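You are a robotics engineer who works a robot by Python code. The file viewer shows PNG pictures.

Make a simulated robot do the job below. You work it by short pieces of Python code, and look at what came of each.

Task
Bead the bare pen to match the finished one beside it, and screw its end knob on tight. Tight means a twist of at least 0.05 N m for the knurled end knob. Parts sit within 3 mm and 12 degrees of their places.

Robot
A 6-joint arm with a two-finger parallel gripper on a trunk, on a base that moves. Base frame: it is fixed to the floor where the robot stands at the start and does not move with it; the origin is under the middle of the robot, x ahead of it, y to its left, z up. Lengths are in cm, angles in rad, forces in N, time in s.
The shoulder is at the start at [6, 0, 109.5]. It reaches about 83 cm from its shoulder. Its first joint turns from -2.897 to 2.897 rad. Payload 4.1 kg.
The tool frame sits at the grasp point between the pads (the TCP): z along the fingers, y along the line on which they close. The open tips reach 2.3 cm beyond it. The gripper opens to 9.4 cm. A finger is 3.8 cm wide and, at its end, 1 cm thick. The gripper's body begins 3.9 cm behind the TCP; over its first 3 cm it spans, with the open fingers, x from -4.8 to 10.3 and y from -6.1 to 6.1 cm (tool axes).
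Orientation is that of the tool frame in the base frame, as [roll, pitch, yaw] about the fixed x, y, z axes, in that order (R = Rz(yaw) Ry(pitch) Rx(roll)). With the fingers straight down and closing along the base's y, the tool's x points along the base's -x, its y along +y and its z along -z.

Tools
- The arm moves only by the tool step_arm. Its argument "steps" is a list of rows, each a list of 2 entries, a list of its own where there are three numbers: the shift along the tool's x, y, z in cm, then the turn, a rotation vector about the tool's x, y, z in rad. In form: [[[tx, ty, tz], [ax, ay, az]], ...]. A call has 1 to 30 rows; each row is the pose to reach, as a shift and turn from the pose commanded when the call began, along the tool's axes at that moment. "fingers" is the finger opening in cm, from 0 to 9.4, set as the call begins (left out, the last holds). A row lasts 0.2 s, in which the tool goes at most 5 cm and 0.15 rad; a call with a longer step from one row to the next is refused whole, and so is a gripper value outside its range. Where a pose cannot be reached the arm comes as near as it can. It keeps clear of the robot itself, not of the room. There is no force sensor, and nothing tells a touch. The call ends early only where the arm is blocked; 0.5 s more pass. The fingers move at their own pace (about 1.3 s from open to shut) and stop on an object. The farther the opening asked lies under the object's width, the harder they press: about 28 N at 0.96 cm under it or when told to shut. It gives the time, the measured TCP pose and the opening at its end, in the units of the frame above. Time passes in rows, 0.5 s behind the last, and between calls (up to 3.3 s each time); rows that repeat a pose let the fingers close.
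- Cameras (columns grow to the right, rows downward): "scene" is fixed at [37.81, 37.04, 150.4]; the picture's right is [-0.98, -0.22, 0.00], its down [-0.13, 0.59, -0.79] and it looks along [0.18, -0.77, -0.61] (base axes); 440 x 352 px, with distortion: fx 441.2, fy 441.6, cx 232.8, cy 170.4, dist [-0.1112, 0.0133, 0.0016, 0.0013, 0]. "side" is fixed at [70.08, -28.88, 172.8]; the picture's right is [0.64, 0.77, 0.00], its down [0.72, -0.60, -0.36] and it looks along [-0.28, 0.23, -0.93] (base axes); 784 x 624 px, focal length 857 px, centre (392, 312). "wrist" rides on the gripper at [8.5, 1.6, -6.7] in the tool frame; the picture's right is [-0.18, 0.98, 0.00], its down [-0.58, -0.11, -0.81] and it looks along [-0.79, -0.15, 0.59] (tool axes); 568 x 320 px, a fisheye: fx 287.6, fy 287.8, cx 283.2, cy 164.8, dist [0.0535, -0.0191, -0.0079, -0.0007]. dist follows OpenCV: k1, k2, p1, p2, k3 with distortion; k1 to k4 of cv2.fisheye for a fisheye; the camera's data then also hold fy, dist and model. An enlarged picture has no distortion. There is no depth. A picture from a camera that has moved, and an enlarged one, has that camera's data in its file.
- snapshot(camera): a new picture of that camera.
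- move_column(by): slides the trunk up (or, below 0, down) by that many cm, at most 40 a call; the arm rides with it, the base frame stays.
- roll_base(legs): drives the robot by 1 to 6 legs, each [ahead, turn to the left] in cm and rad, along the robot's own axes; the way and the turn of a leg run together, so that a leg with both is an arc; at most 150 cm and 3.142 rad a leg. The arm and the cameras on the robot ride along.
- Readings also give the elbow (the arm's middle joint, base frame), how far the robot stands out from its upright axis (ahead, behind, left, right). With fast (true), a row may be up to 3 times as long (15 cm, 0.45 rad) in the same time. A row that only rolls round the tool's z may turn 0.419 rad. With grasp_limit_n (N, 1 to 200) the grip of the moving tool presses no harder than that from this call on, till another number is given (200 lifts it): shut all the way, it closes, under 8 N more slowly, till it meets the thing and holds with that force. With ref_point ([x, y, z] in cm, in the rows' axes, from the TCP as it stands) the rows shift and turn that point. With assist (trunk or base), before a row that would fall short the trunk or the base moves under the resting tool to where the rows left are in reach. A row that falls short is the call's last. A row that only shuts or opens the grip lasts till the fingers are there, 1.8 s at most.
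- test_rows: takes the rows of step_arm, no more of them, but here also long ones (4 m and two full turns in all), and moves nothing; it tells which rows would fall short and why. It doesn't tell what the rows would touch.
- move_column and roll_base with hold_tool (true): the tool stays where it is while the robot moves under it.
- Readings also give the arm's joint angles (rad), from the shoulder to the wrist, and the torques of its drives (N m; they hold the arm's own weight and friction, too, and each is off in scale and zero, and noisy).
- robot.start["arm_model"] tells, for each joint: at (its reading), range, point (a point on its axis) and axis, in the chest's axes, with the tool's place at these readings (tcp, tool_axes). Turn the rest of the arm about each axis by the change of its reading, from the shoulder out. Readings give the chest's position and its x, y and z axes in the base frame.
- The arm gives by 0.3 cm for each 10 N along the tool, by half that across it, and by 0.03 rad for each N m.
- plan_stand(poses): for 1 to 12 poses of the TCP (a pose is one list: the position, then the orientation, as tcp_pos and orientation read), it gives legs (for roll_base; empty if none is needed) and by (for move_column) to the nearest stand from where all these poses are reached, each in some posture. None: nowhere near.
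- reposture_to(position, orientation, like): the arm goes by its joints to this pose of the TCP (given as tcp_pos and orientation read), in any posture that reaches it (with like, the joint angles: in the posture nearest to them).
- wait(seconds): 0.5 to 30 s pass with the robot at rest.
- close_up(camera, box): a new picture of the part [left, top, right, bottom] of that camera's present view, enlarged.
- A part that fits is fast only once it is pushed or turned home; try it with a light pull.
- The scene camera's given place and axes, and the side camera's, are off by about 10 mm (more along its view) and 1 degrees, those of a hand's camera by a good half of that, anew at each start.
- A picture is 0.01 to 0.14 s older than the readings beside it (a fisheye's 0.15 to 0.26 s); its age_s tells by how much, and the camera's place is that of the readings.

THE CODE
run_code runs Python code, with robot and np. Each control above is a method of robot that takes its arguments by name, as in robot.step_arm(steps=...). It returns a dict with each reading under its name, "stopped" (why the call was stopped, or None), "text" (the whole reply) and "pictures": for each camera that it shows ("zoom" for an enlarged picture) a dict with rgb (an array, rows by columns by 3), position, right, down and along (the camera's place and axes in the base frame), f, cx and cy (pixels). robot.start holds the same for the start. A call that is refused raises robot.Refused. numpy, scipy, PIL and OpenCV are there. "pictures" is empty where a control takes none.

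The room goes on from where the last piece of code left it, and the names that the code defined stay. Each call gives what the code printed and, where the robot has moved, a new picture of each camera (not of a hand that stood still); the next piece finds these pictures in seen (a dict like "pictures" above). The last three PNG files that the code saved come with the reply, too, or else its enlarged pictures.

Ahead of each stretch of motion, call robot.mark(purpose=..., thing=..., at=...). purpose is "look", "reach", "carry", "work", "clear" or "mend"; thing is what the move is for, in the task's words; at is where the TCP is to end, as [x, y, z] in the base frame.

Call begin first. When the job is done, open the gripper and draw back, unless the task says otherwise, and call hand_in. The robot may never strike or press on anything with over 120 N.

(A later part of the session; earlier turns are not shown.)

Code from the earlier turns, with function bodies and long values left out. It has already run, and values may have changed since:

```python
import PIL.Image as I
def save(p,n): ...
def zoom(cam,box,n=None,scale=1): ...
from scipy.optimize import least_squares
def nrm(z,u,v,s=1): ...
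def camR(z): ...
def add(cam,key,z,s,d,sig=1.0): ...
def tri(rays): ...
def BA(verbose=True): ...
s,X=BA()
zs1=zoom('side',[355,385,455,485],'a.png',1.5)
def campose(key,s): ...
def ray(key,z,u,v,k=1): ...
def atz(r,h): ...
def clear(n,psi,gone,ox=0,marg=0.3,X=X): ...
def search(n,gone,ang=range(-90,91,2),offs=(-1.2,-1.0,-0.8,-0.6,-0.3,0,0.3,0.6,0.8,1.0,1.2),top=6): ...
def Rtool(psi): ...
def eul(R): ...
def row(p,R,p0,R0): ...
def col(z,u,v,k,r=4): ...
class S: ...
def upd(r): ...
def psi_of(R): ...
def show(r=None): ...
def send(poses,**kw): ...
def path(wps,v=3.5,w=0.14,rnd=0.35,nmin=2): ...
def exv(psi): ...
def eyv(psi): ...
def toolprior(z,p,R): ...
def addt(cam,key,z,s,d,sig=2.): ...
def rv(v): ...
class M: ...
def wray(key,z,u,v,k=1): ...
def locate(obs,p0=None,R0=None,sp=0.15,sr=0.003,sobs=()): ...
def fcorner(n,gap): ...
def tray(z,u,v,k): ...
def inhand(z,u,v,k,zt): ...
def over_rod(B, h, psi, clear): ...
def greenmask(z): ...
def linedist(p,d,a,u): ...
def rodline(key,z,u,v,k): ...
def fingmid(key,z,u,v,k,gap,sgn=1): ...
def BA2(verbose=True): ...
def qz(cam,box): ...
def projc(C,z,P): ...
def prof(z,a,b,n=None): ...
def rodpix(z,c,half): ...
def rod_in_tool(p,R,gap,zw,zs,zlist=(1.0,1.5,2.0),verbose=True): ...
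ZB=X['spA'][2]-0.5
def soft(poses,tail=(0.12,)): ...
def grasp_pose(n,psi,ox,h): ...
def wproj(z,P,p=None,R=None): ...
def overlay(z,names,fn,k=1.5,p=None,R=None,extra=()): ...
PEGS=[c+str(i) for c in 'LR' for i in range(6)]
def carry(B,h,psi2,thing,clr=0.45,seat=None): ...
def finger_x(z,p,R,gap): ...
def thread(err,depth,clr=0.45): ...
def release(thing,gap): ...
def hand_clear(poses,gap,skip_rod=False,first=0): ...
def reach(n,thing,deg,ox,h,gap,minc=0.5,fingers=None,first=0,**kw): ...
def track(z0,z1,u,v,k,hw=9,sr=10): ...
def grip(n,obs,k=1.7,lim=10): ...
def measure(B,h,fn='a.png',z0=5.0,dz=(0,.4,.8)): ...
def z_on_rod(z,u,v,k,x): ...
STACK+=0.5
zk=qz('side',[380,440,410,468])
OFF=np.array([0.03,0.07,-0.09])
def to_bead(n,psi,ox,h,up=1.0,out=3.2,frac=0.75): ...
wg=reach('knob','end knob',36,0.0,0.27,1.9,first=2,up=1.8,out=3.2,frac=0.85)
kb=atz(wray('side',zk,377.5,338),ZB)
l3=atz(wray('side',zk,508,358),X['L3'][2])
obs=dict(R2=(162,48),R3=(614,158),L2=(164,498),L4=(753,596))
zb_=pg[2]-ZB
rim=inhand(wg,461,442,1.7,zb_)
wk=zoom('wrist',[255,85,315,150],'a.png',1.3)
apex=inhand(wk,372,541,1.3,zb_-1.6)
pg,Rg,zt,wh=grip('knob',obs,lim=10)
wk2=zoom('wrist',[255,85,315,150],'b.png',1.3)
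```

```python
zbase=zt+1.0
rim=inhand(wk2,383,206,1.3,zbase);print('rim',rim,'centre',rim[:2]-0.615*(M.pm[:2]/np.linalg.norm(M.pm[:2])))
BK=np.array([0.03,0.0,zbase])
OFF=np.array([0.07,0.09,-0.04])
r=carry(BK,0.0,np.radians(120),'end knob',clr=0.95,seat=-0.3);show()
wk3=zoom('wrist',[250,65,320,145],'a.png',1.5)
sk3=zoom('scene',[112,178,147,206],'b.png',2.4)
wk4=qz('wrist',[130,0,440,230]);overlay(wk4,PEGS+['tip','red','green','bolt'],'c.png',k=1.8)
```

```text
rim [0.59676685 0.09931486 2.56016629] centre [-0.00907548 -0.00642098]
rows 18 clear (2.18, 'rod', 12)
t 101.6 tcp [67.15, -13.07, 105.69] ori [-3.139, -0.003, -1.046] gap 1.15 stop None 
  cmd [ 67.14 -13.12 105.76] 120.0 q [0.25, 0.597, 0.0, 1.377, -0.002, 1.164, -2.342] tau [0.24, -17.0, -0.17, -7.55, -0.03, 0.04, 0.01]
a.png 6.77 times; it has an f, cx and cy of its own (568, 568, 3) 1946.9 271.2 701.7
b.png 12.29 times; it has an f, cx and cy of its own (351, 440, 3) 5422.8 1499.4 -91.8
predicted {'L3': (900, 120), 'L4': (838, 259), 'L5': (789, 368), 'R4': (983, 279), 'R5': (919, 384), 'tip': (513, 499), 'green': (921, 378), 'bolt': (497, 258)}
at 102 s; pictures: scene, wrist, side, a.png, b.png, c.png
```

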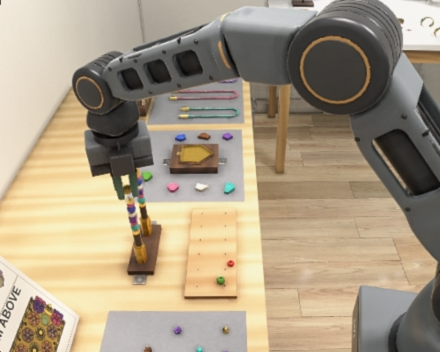

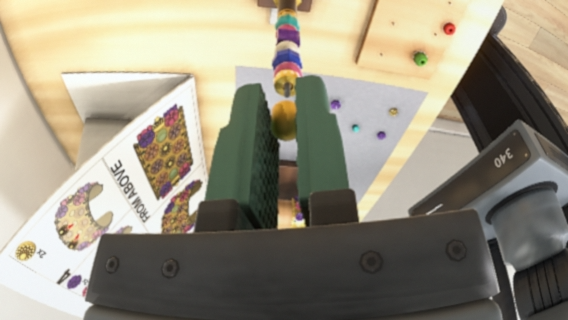

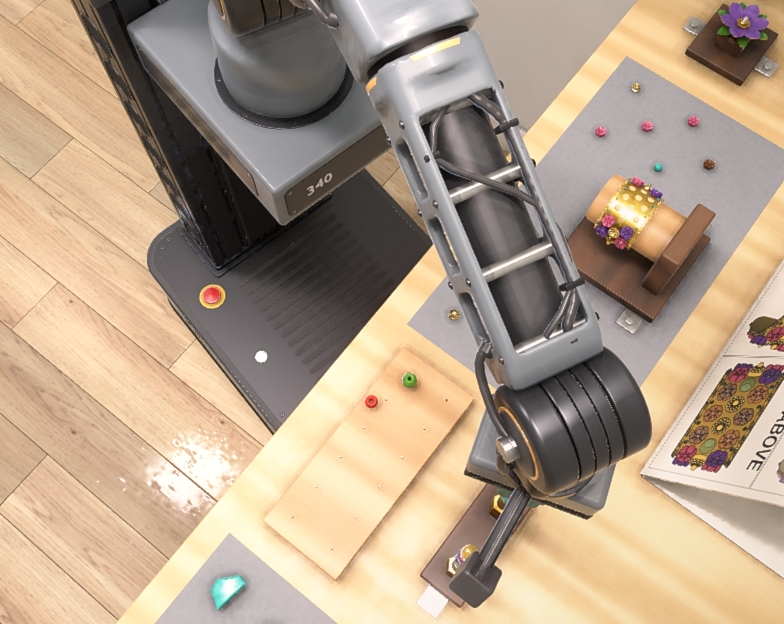

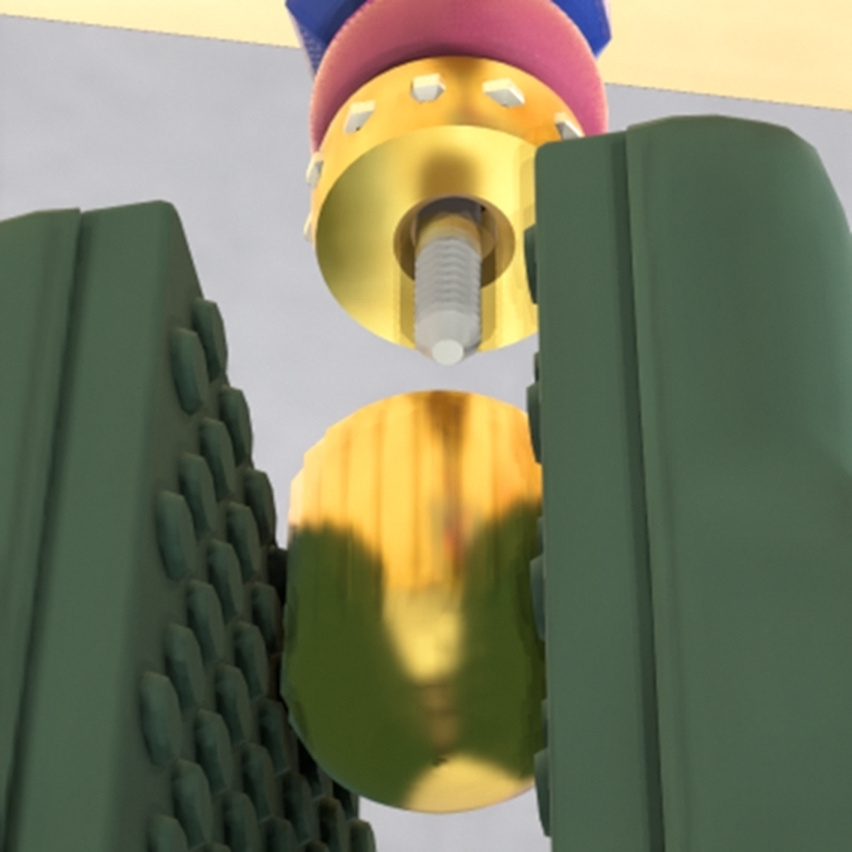

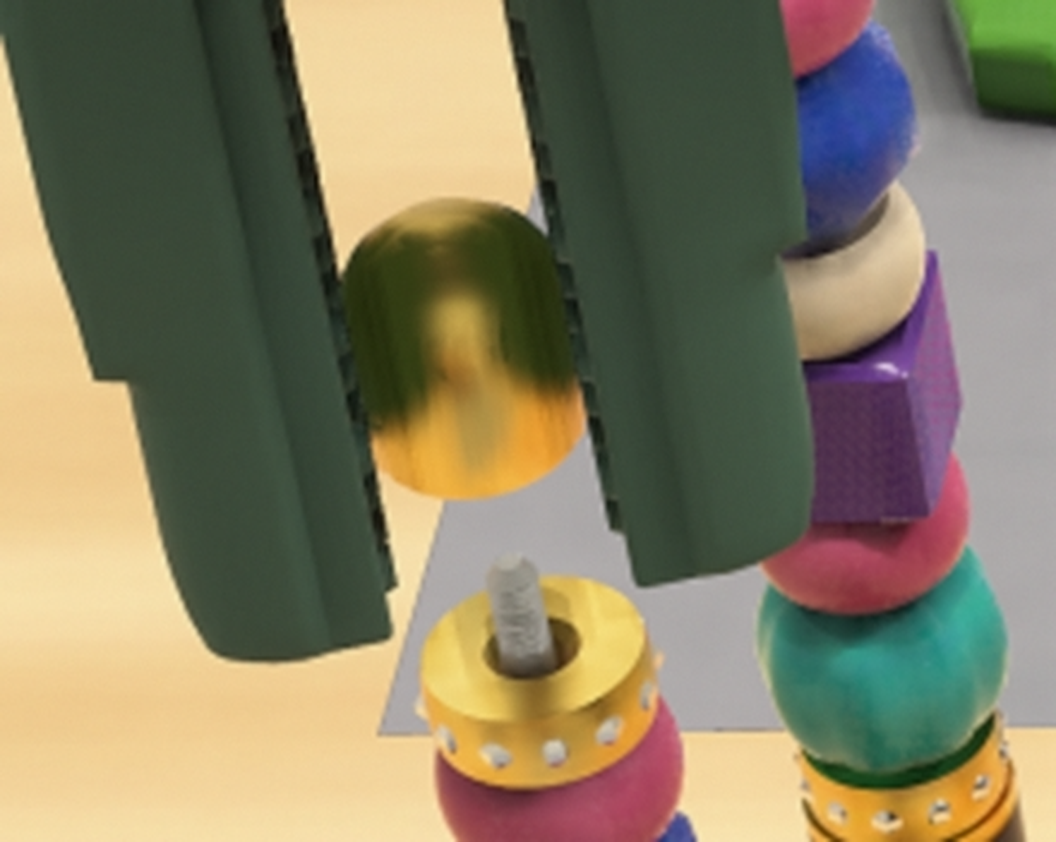

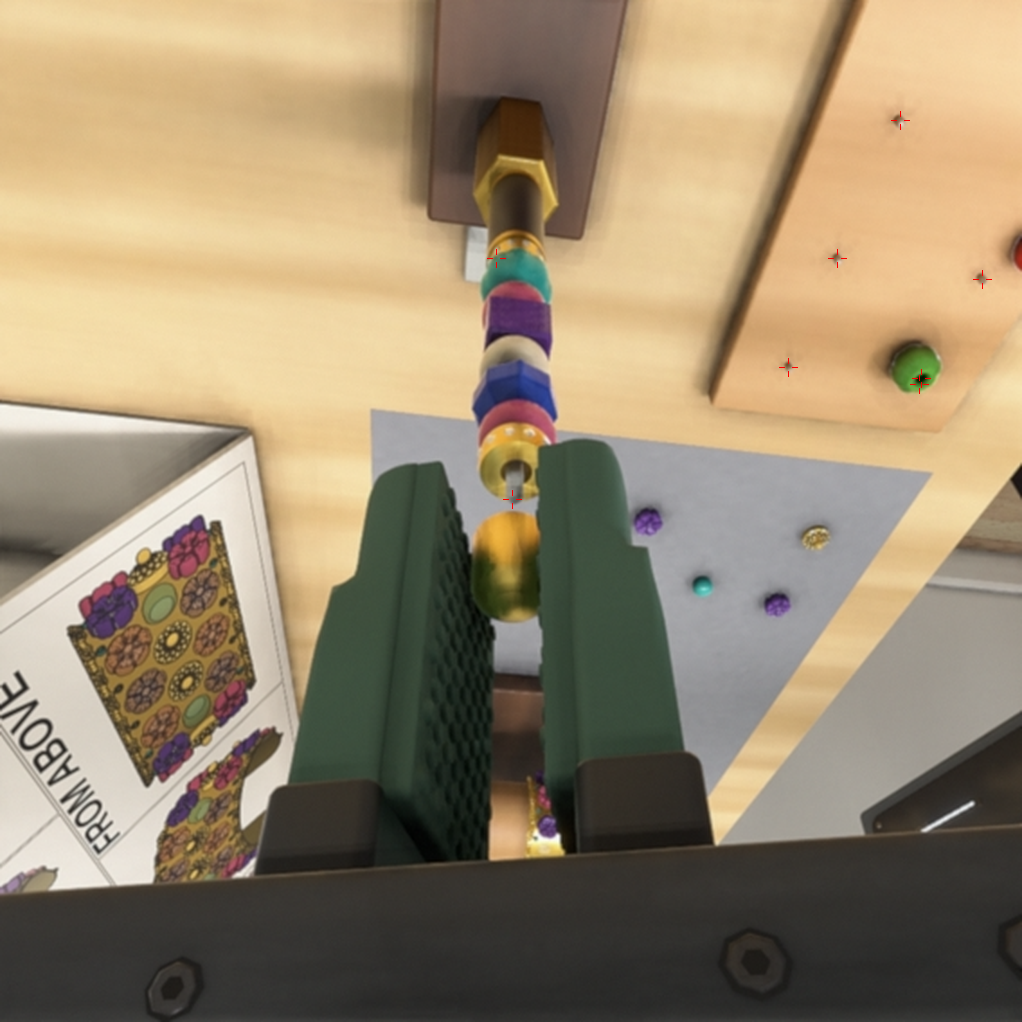

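```python
R=Rtool(S.cpsi);Cs=M.C['scene']
print('scene: tip predicted',projc(Cs,sk3,X['tip'])*2.4,'seen (511,561)')
dsc=np.array([511,561])/2.4-projc(Cs,sk3,X['tip'])
BK=np.array([0.01,0.0,zbase])
def circ(C,z,c,r,Rr=np.eye(3)):
    t=np.linspace(0,2*np.pi,181);return np.array([projc(C,z,c+Rr@[r*np.cos(a),r*np.sin(a),0]) for a in t])
def res(x):
    p=S.cp+OFF+x
    a=projc((p+R@M.pm,R@M.Rm),wk3,X['tip'])-np.array([448,352])/1.5
    c=circ(Cs,sk3,p+R@BK,0.615)+dsc
    return np.r_[a/wk3['f']*13,(c[:,1].max()-500/2.4)/sk3['f']*72,((c[:,0].max()+c[:,0].min())/2-479/2.4)/sk3['f']*72*0.3]
s_=least_squares(res,np.zeros(3));qk=S.cp+OFF+s_.x;print(s_.x,s_.fun,'tool',qk,'tip in tool',R.T@(X['tip']-qk))
pl,Rl=locate([(wk4,1.8,dict(L3=(899,120),L4=(837,258),L5=(788,367),R4=(982,279),green=(921,380),mat=(371,409))),(wk3,1.5,dict(tip=(448,352)))]);print('tip in tool',Rl.T@(X['tip']-pl))
print('spacer top in tool',z_on_rod(wk3,454,244,1.5,0.0),'rim check',inhand(wk3,440,390,1.5,zbase))
print(robot.test_rows(steps=[[[0,0,0.01*i],[0,0,0.4*i]] for i in range(1,14)])['text'])
```

```text
scene: tip predicted [508.50117663 563.44702726] seen (511,561)
[ 0.04476728 -0.02967446  0.01650184] [ 4.24844534e-05 -5.67308384e-06 -3.81644755e-06  1.44096124e-04] tool [ 67.25809464 -13.0601492  105.73666813] tip in tool [-0.01808247  0.02393237  3.52666813]
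tool [ 67.272 -13.091 105.772] minus cmd [0.129 0.029 0.012] rot [ 0.0011  0.0012 -0.001 ] res [ 0.3  0.7  0.4  0.6  0.3  0.3  0.2  0.2 -0.  -1.2 -1.2  0.3 -0.  -0.1]
tip in tool [-0.04647604  0.0187471   3.56225918]
spacer top in tool 4.231459303450809 rim check [0.59360967 0.09640203 2.56016629]
every row is in reach
at 102 s; pictures: scene, wrist, side
```

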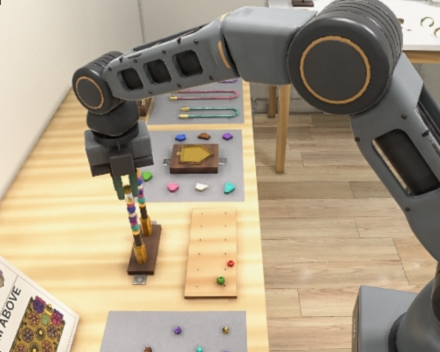

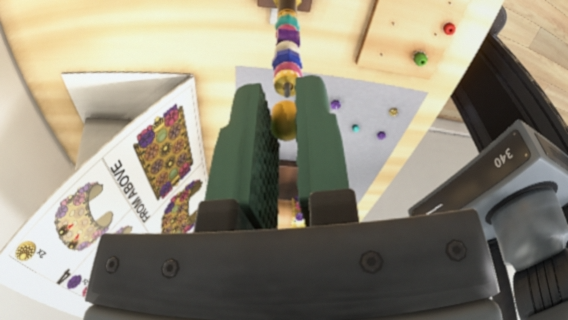

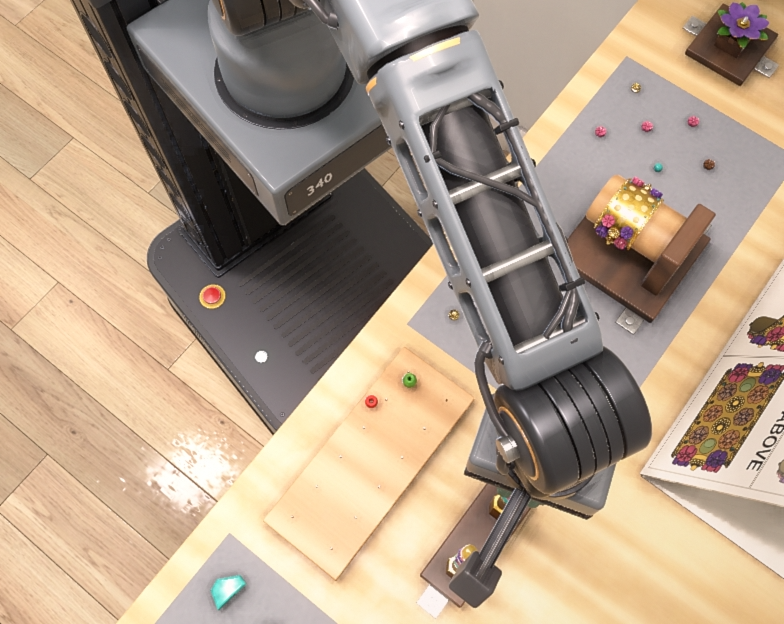

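```python
err=X['tip']-(qk+R@BK);err[2]=0;print(err)
a=S.cp+err
r=send([(a-[0,0,d],S.cpsi) for d in (.2,.5,.78,.98,1.12,1.22,1.28,1.3)]);show()
def knobview(fn='a.png'):
    w=qz('wrist',[255,75,315,145]);s2=qz('scene',[114,183,146,209])
    o=I.new('RGB',(852+880,852));o.paste(I.fromarray(w['rgb']).resize((852,852),I.LANCZOS),(0,0));o.paste(I.fromarray(s2['rgb']).resize((880,702),I.LANCZOS),(852,0));o.save(fn);return w,s2
def rim_z(w,u,v,rad,k=1.5):
    p,d=tray(w,u,v,k);hd=np.linalg.norm(M.pm[:2]);t=(hd-rad)/np.linalg.norm(d[:2]);return round(float(p[2]+d[2]*t),3)
print('before: knob base',rim_z(wk3,440,390,.605),'spacer top rim',rim_z(wk3,455,125,.62),'spacer bottom rim',rim_z(wk3,457,57,.62))
w,s2=knobview()
```

```text
[-0.03476728  0.01235395  0.        ]
t 103.4 tcp [67.11, -13.13, 104.41] ori [-3.139, -0.003, -1.046] gap 1.15 stop None 
  cmd [ 67.11 -13.11 104.46] 120.0 q [0.251, 0.607, 0.0, 1.401, -0.002, 1.131, -2.344] tau [0.29, -16.97, 0.18, -7.55, -0.06, 0.06, -0.04]
before: knob base 2.556 spacer top rim 4.249 spacer bottom rim 4.738
at 103 s; pictures: scene, wrist, side, a.png
```

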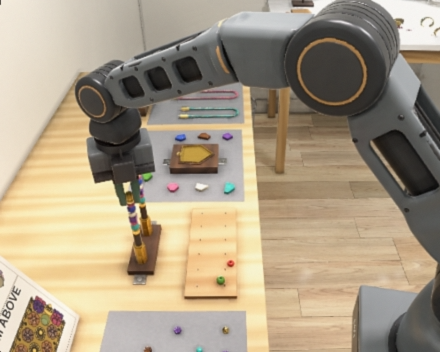

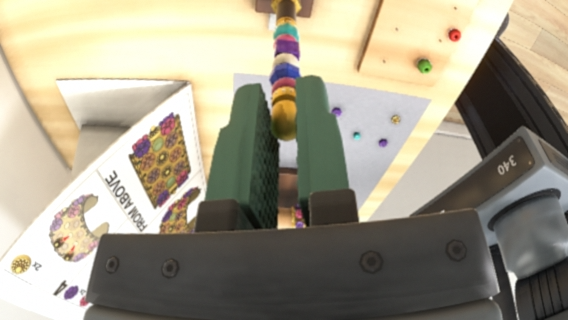

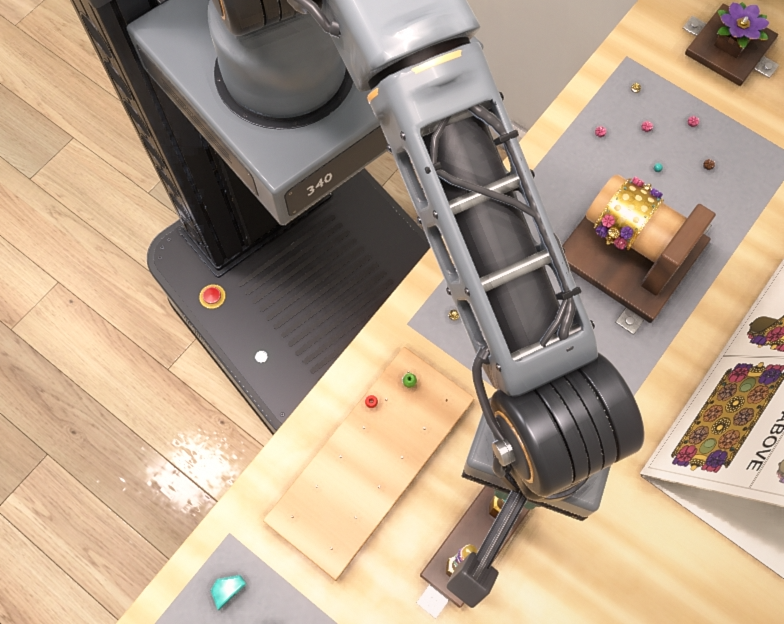

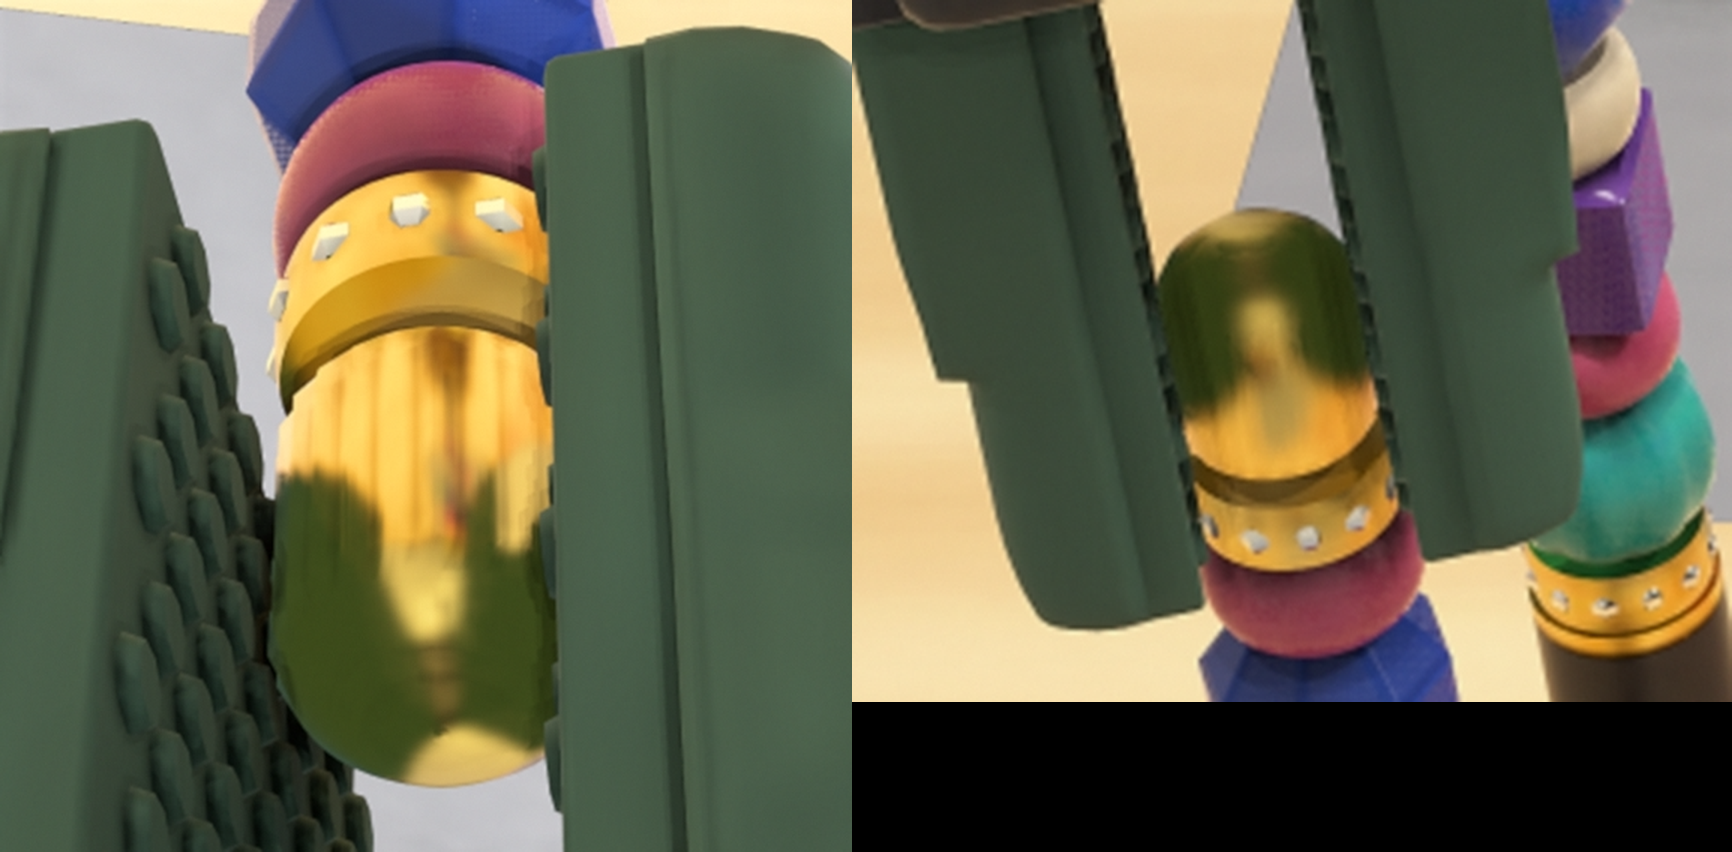

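```python
print('knob base',rim_z(w,437,326,.605),'spacer top rim',rim_z(w,450,256,.62),'spacer bottom rim',rim_z(w,452,170,.62))
Cs=M.C['scene']
def sz(z,u,v,rad,k=2):
    p,d=wray('scene',z,u,v,k);hd=np.linalg.norm((p-X['tip'])[:2]);t=(hd-rad)/np.linalg.norm(d[:2]);return round(float(p[2]+d[2]*t),3)
print('scene: knob base',sz(s2,1292-852,480,.605),'spacer top',sz(s2,1298-852,503,.62),'spacer bottom',sz(s2,1311-852,570,.62),'before: knob',sz(sk3,491,495,.605,2.4),'spacer top',sz(sk3,548,719,.62,2.4))
```

```text
knob base 2.555 spacer top rim 2.927 spacer bottom rim 3.427
scene: knob base 101.816 spacer top 101.636 spacer bottom 101.08 before: knob 103.217 spacer top 101.549
at 103 s; pictures: none, as the robot has not moved
```

```python
def roll(dpsi,dz=0.0,pre=(),rate=0.33,shift=None,**kw):
    """turn about the tool's axis (dpsi<0: clockwise from above) while sinking by dz"""
    th=-dpsi;n=int(np.ceil(abs(th)/rate))+1
    wt=np.ones(n);wt[0]=wt[-1]=.5;u=np.cumsum(wt)/wt.sum()
    d0=pre[-1] if len(pre) else 0.0
    sh=np.zeros(3) if shift is None else Rtool(S.cpsi).T@shift
    rows=[[[0,0,float(d)],[0,0,0]] for d in pre]+[[[float(sh[0]*t),float(sh[1]*t),float(d0+dz*t)],[0,0,float(th*t)]] for t in u]
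    r=robot.step_arm(steps=rows,**kw);upd(r)
    S.cp=S.cp-[0,0,d0+dz]+(0 if shift is None else shift);S.cpsi+=dpsi
    if r['stopped']: print('STOPPED',r['text'])
    return r
robot.mark(purpose='work',thing='end knob',at=[float(v) for v in S.cp+OFF-[0,0,0.2]])
r=roll(np.radians(-300),dz=0.08,pre=(0.1,));show()
w,s2=knobview()
```

```text
t 107.3 tcp [67.16, -13.08, 104.35] ori [-3.14, -0.003, -0.001] gap 1.15 stop None 
  cmd [ 67.11 -13.11 104.28] -180.0 q [0.25, 0.609, 0.0, 1.4, 0.002, 1.129, 2.892] tau [0.4, -15.99, 0.11, -6.28, -0.04, 0.03, -0.07]
at 107 s; pictures: scene, wrist, side, a.png
```

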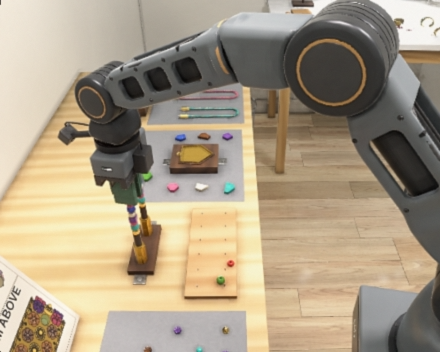

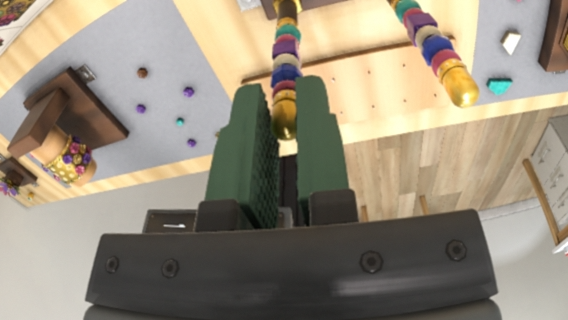

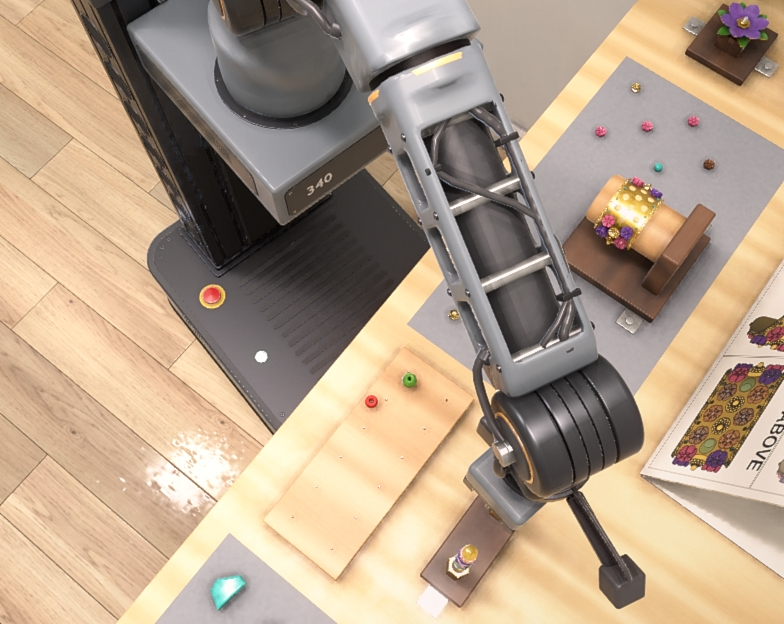

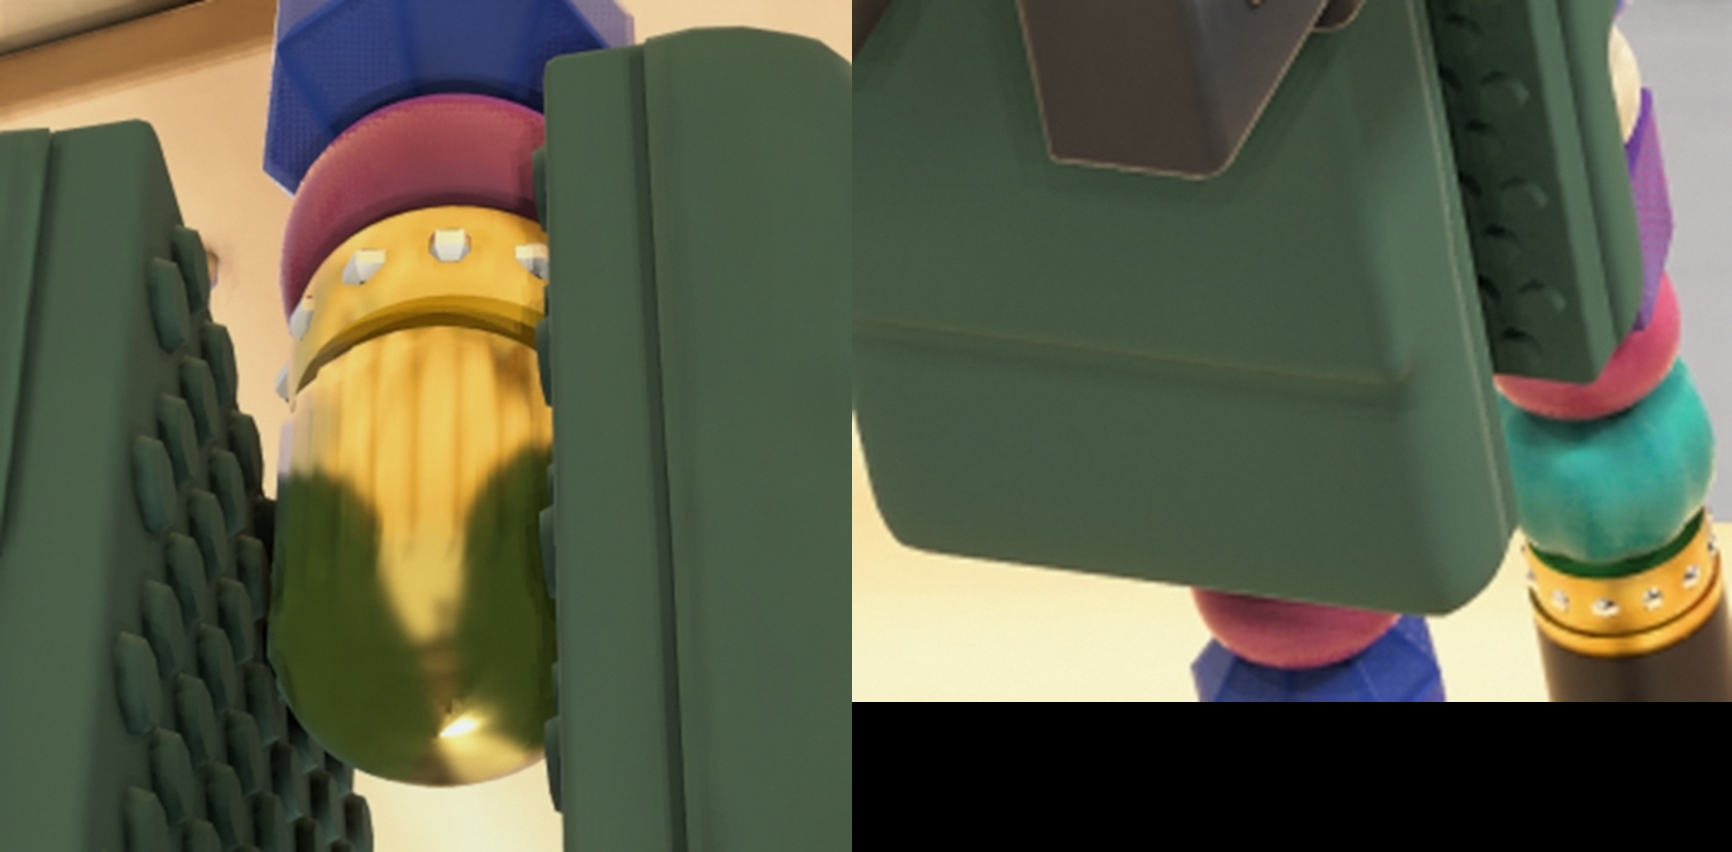

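```python
print('knob base',rim_z(w,437,326,.605),'spacer top rim',rim_z(w,445,295,.62),'spacer bottom rim',rim_z(w,448,206,.62))
r=send([(S.cp.copy(),S.cpsi)],fingers=1.85);show()
wo,_=knobview('b.png')
r=roll(np.radians(330),rate=0.41);show()
w,s2=knobview()
```

```text
knob base 2.555 spacer top rim 2.708 spacer bottom rim 3.215
t 108.0 tcp [67.23, -13.07, 104.22] ori [-3.14, -0.002, -0.004] gap 1.89 stop None 
  cmd [ 67.11 -13.11 104.28] -180.0 q [0.25, 0.611, 0.0, 1.403, 0.002, 1.127, 2.894] tau [0.31, -17.19, -0.11, -7.14, -0.07, 0.12, -0.1]
t 111.7 tcp [67.2, -13.07, 104.22] ori [-3.141, 0.002, -0.517] gap 1.89 stop None 
  cmd [ 67.11 -13.11 104.28] 150.0 q [0.25, 0.611, 0.0, 1.401, 0.002, 1.129, -2.875] tau [0.19, -16.72, 0.06, -7.95, -0.03, 0.14, -0.03]
at 112 s; pictures: scene, wrist, side, b.png, a.png
```

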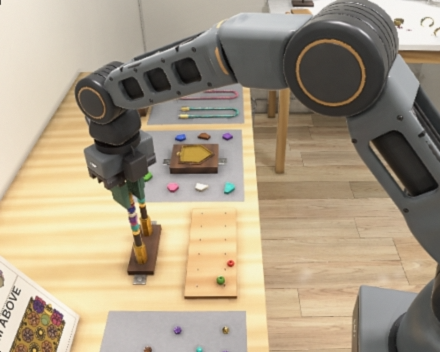

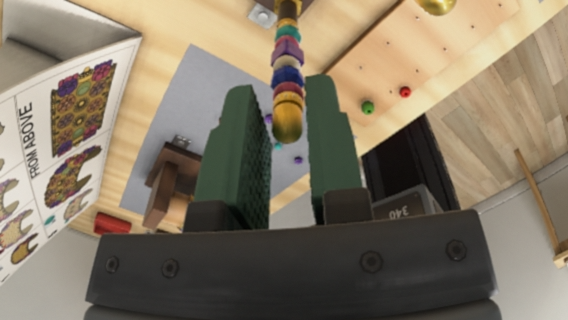

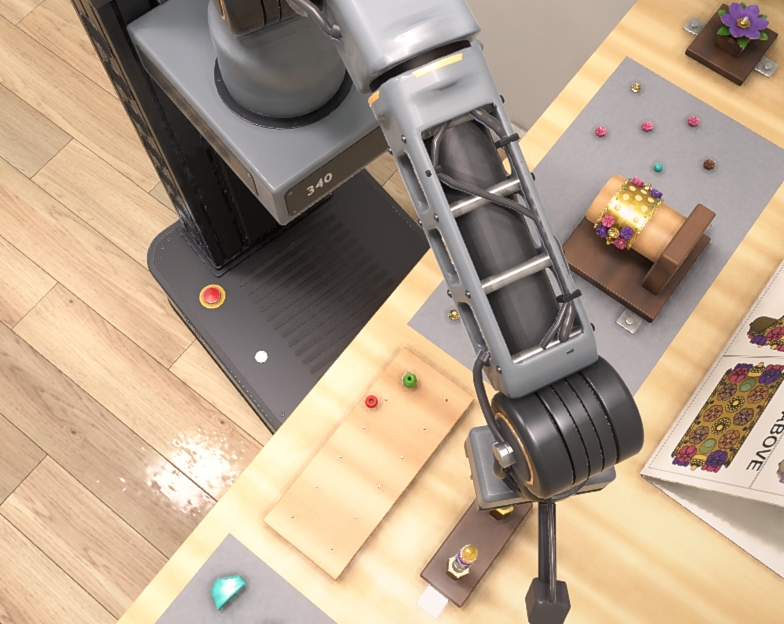

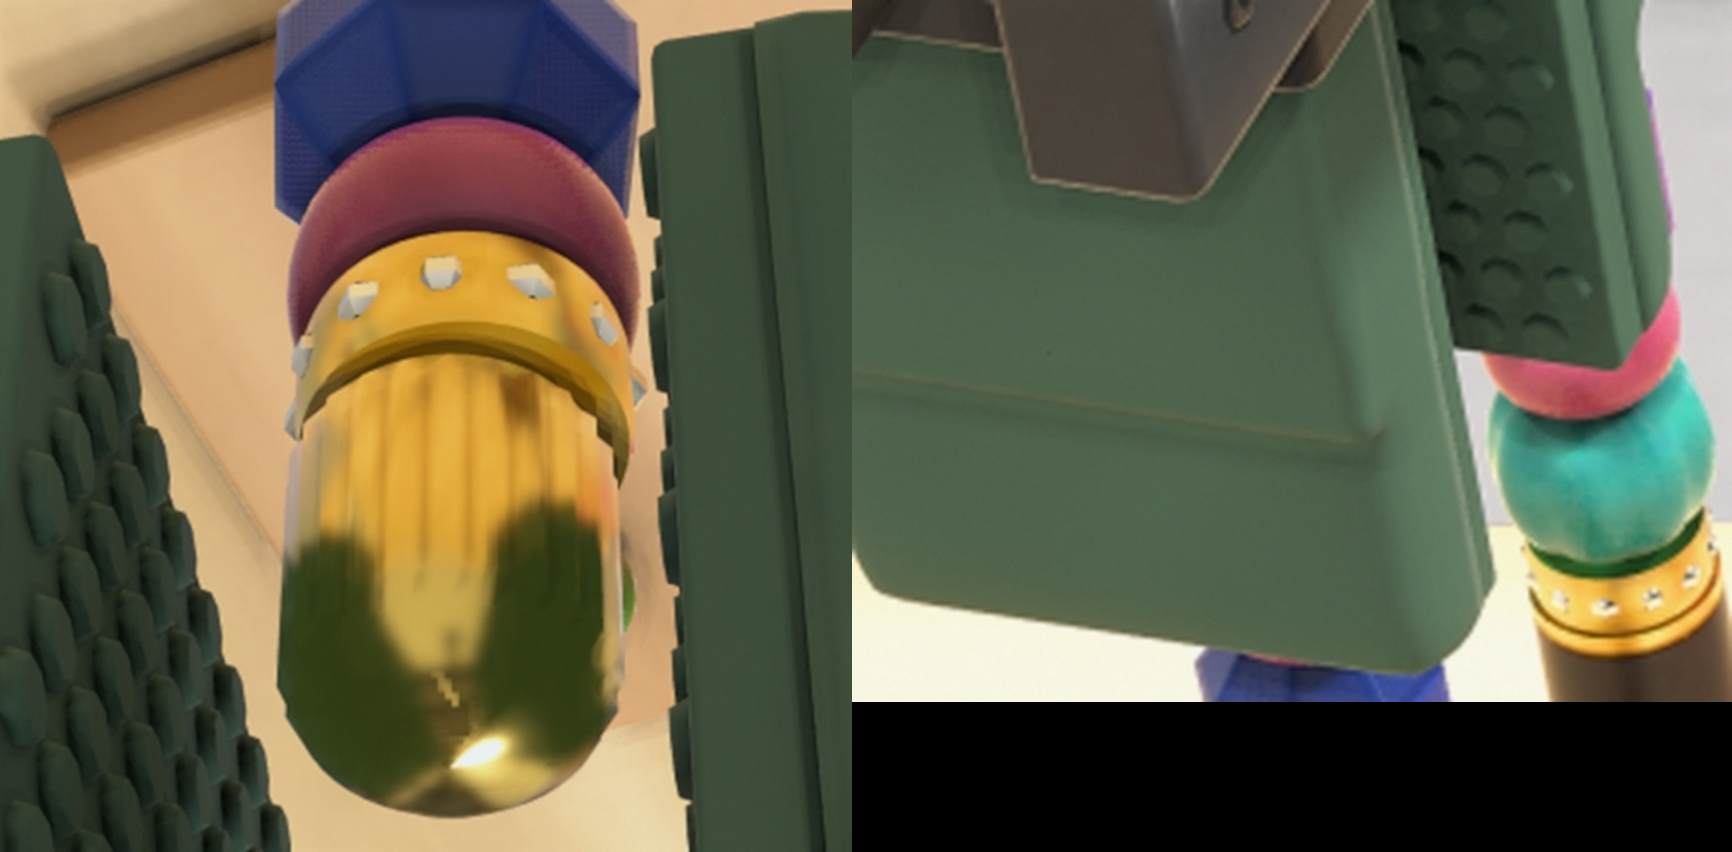

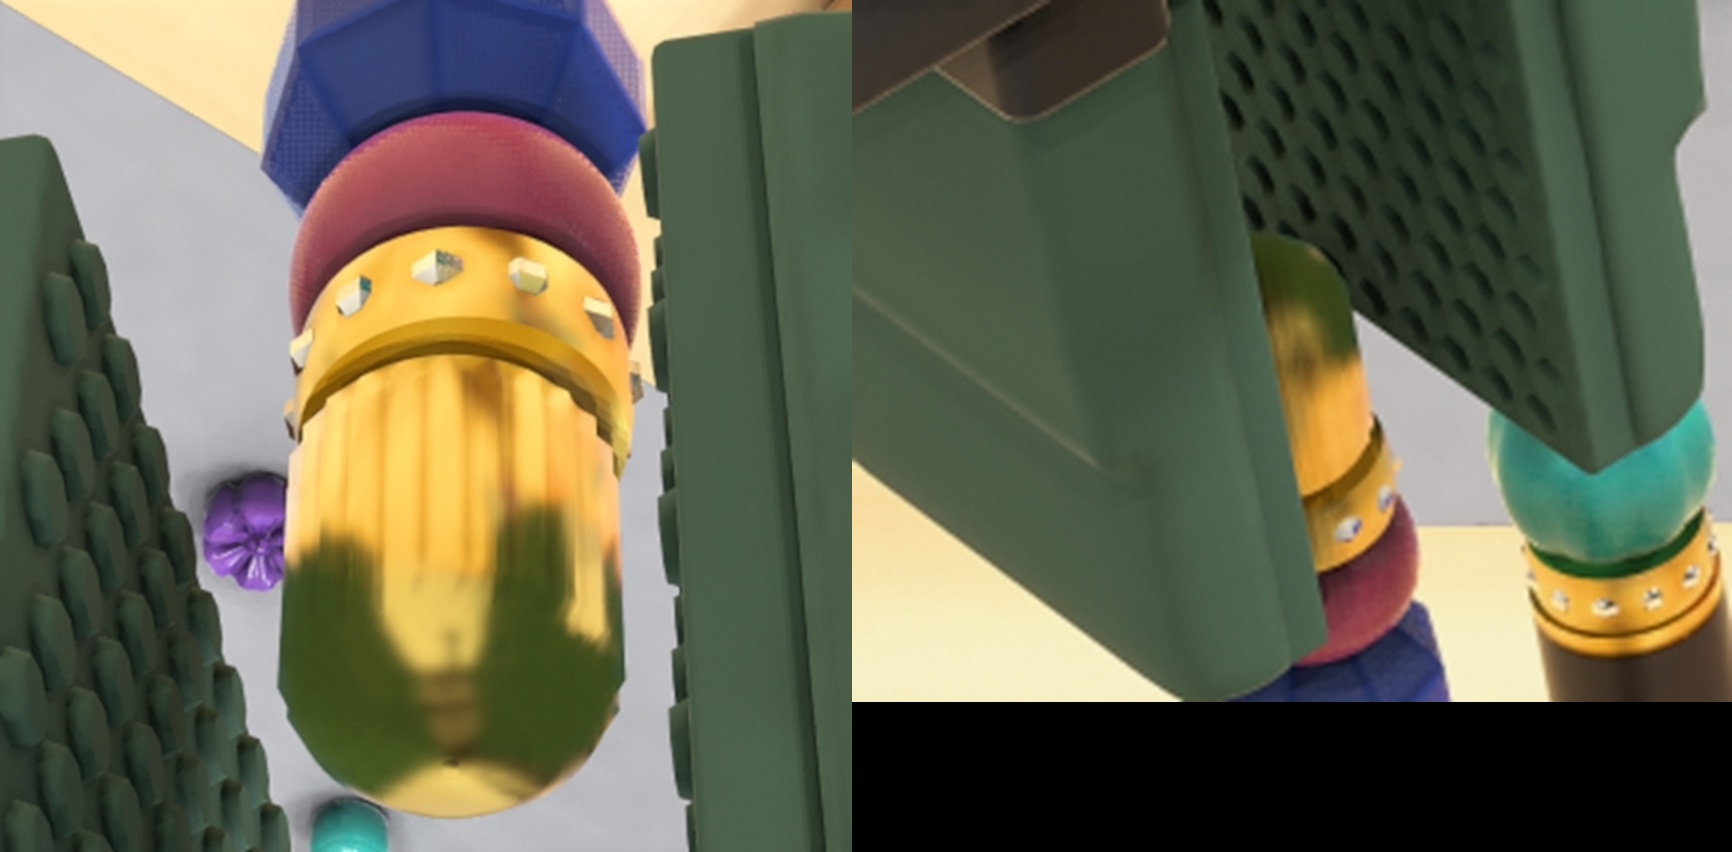

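```python
print('open: knob base',rim_z(w,452,355,.605),'spacer top rim',rim_z(w,458,317,.62),'spacer bottom rim',rim_z(w,460,226,.62))
r=send([(S.cp+[0,0,0.12],S.cpsi)]*3,fingers=0,grasp_limit_n=10);show()
w1_,_=knobview('b.png')
if S.gap<1.3:
    r=roll(np.radians(-330),dz=0.08,rate=0.36);show()
    w,s2=knobview()
```

```text
open: knob base 2.398 spacer top rim 2.587 spacer bottom rim 3.098
t 112.6 tcp [67.01, -13.05, 104.33] ori [-3.14, -0.001, -0.524] gap 1.26 stop None 
  cmd [ 67.11 -13.11 104.4 ] 150.0 q [0.25, 0.609, 0.0, 1.398, 0.002, 1.134, -2.866] tau [0.37, -16.73, -0.09, -7.51, -0.07, 0.09, -0.02]
t 116.6 tcp [67.13, -13.05, 104.29] ori [-3.141, 0.002, -0.006] gap 1.17 stop None 
  cmd [ 67.11 -13.11 104.32] -180.0 q [0.251, 0.611, 0.0, 1.398, 0.002, 1.136, 2.896] tau [0.35, -17.16, 0.2, -6.9, 0.02, 0.06, -0.02]
at 117 s; pictures: scene, wrist, side, b.png, a.png
```

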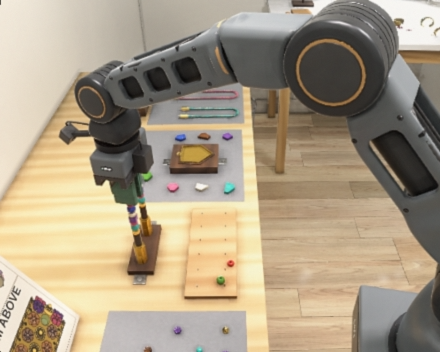

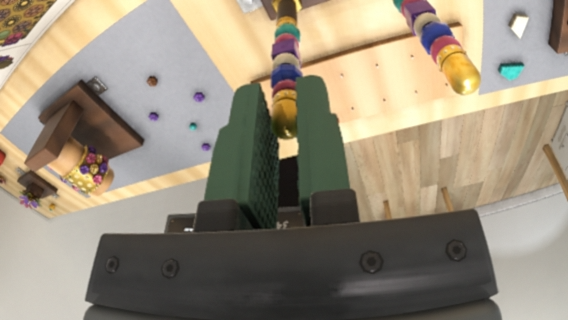

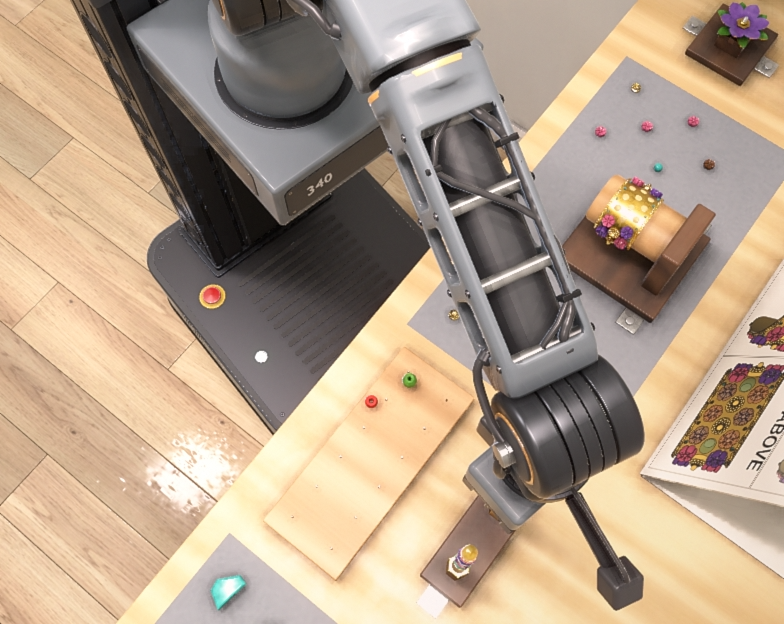

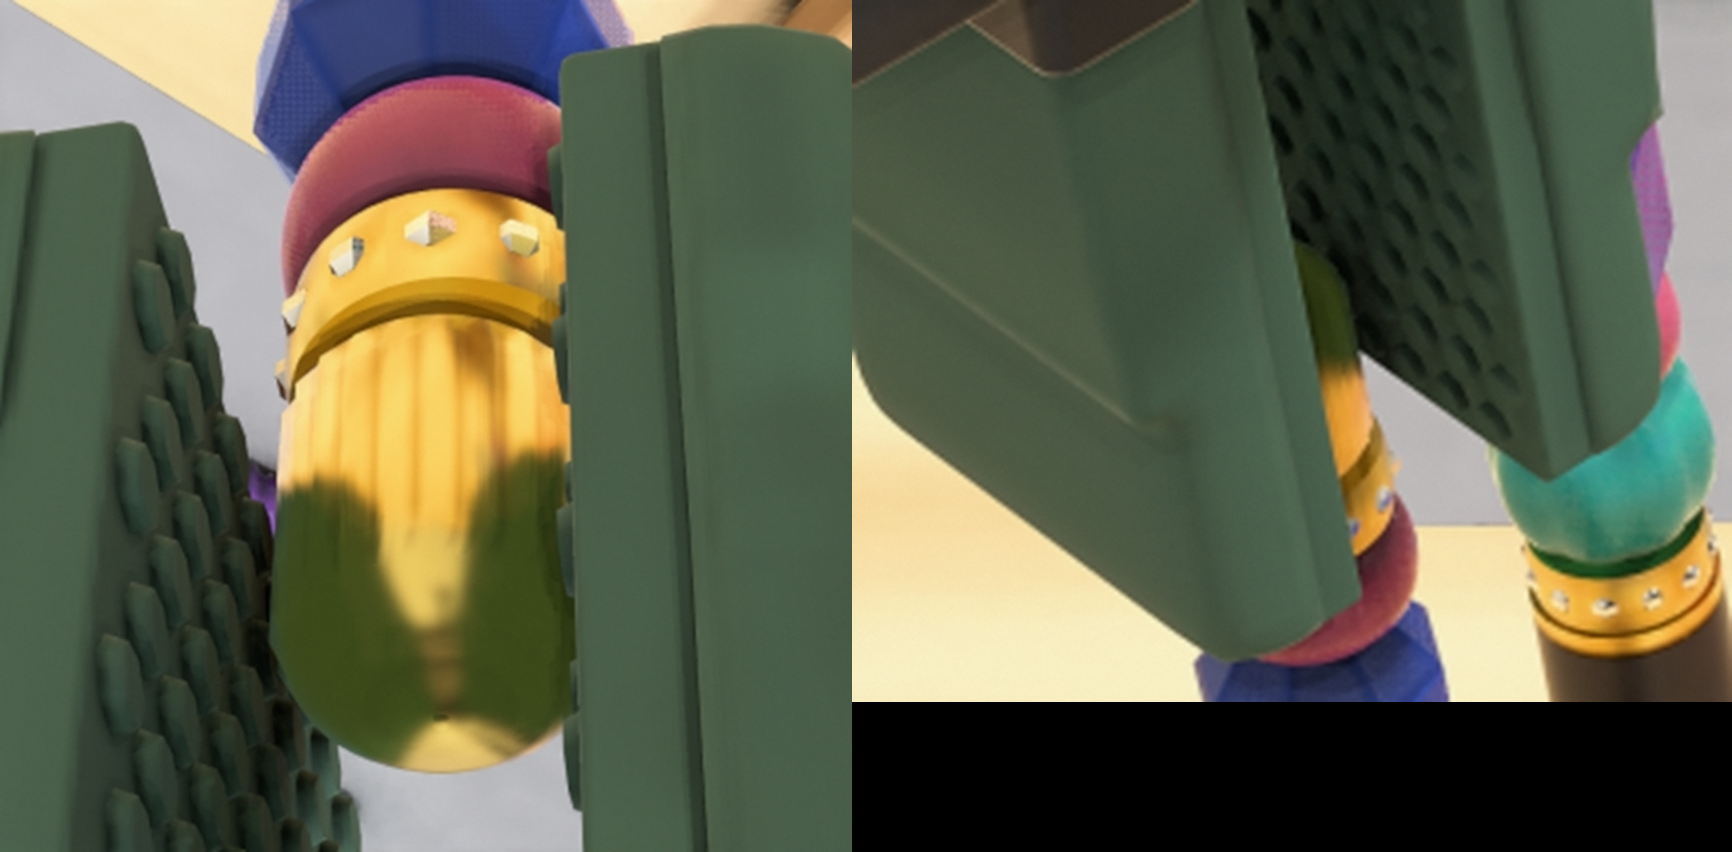

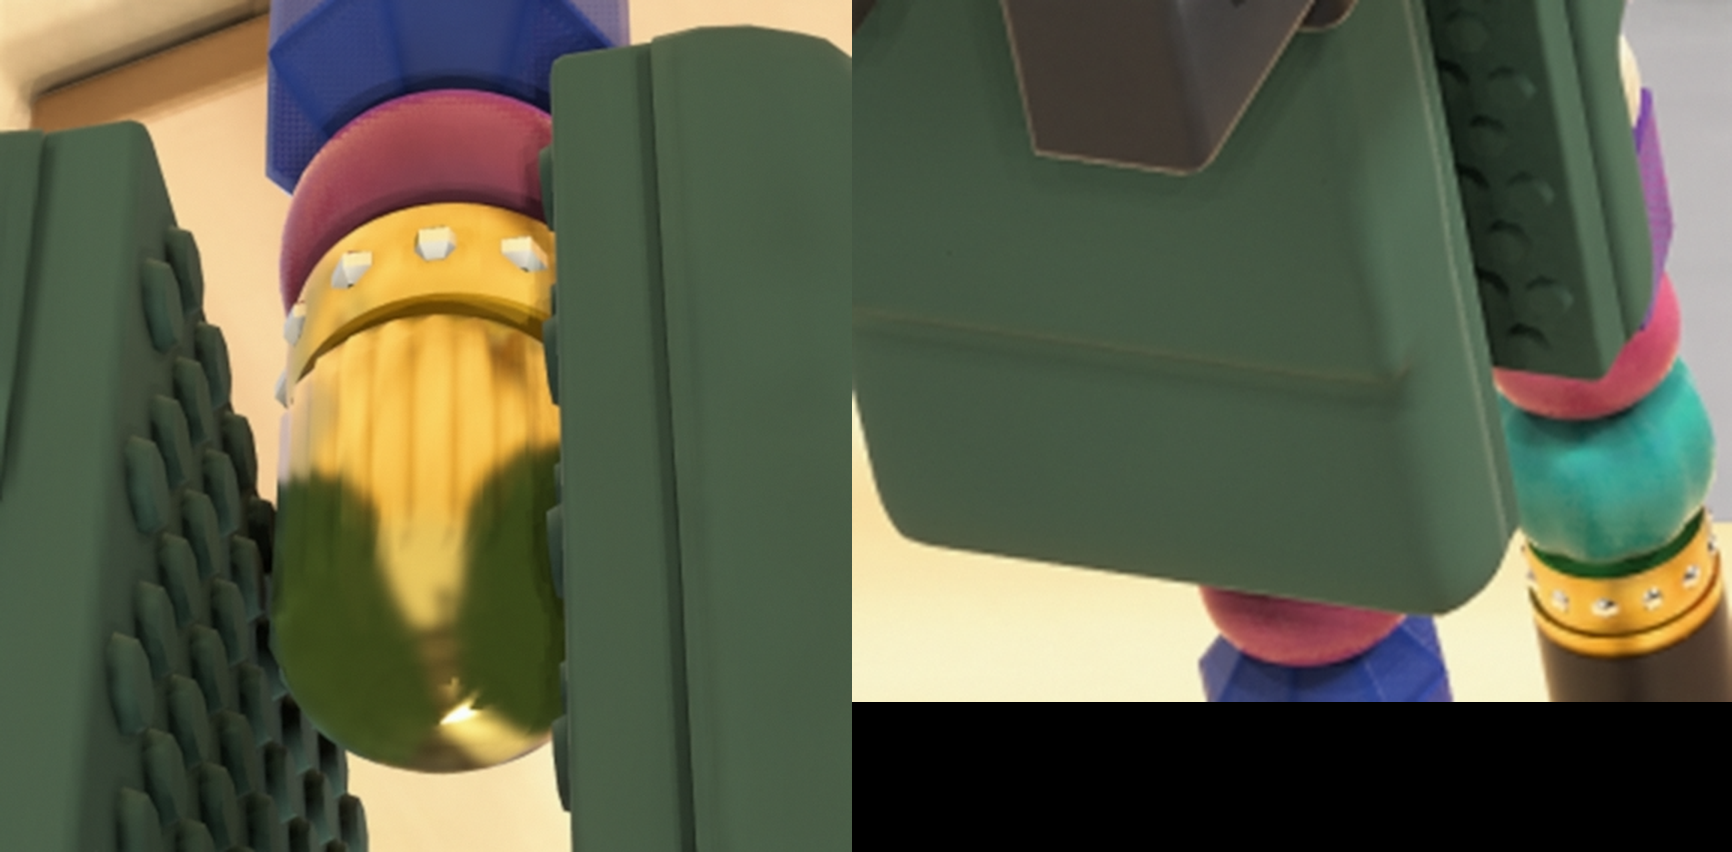

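```python
def restroke(lim=10,deg=330,dz=0.05,up=0.0,rate=0.36):
    send([(S.cp.copy(),S.cpsi)],fingers=1.8)
    roll(np.radians(deg),dz=-up,rate=0.41)
    send([(S.cp.copy(),S.cpsi)],fingers=0,grasp_limit_n=lim);show()
    wa=qz('wrist',[255,75,315,145])
    roll(np.radians(-deg),dz=dz,rate=rate);show()
    wb=qz('wrist',[255,75,315,145])
    return wa,wb
def strip(ws,fn='a.png'):
    I.fromarray(np.hstack([np.array(I.fromarray(w['rgb']).resize((852,852),I.LANCZOS))[130:620,250:600] for w in ws])).save(fn)
wprev=w
wa,wb=restroke()
strip([wprev,wa,wb])
```

```text
t 122.1 tcp [67.12, -13.0, 104.25] ori [3.14, -0.001, -0.523] gap 1.22 stop None 
  cmd [ 67.11 -13.11 104.32] 150.0 q [0.25, 0.609, 0.0, 1.401, -0.002, 1.133, -2.866] tau [0.19, -16.97, 0.04, -7.43, -0.03, 0.1, -0.03]
t 125.9 tcp [67.24, -13.06, 104.18] ori [-3.136, 0.003, 0.0] gap 1.22 stop None 
  cmd [ 67.11 -13.11 104.27] -180.0 q [0.251, 0.613, 0.0, 1.398, 0.002, 1.134, 2.892] tau [0.54, -17.12, -0.02, -7.31, 0.0, 0.08, -0.02]
at 126 s; pictures: scene, wrist, side, a.png
```

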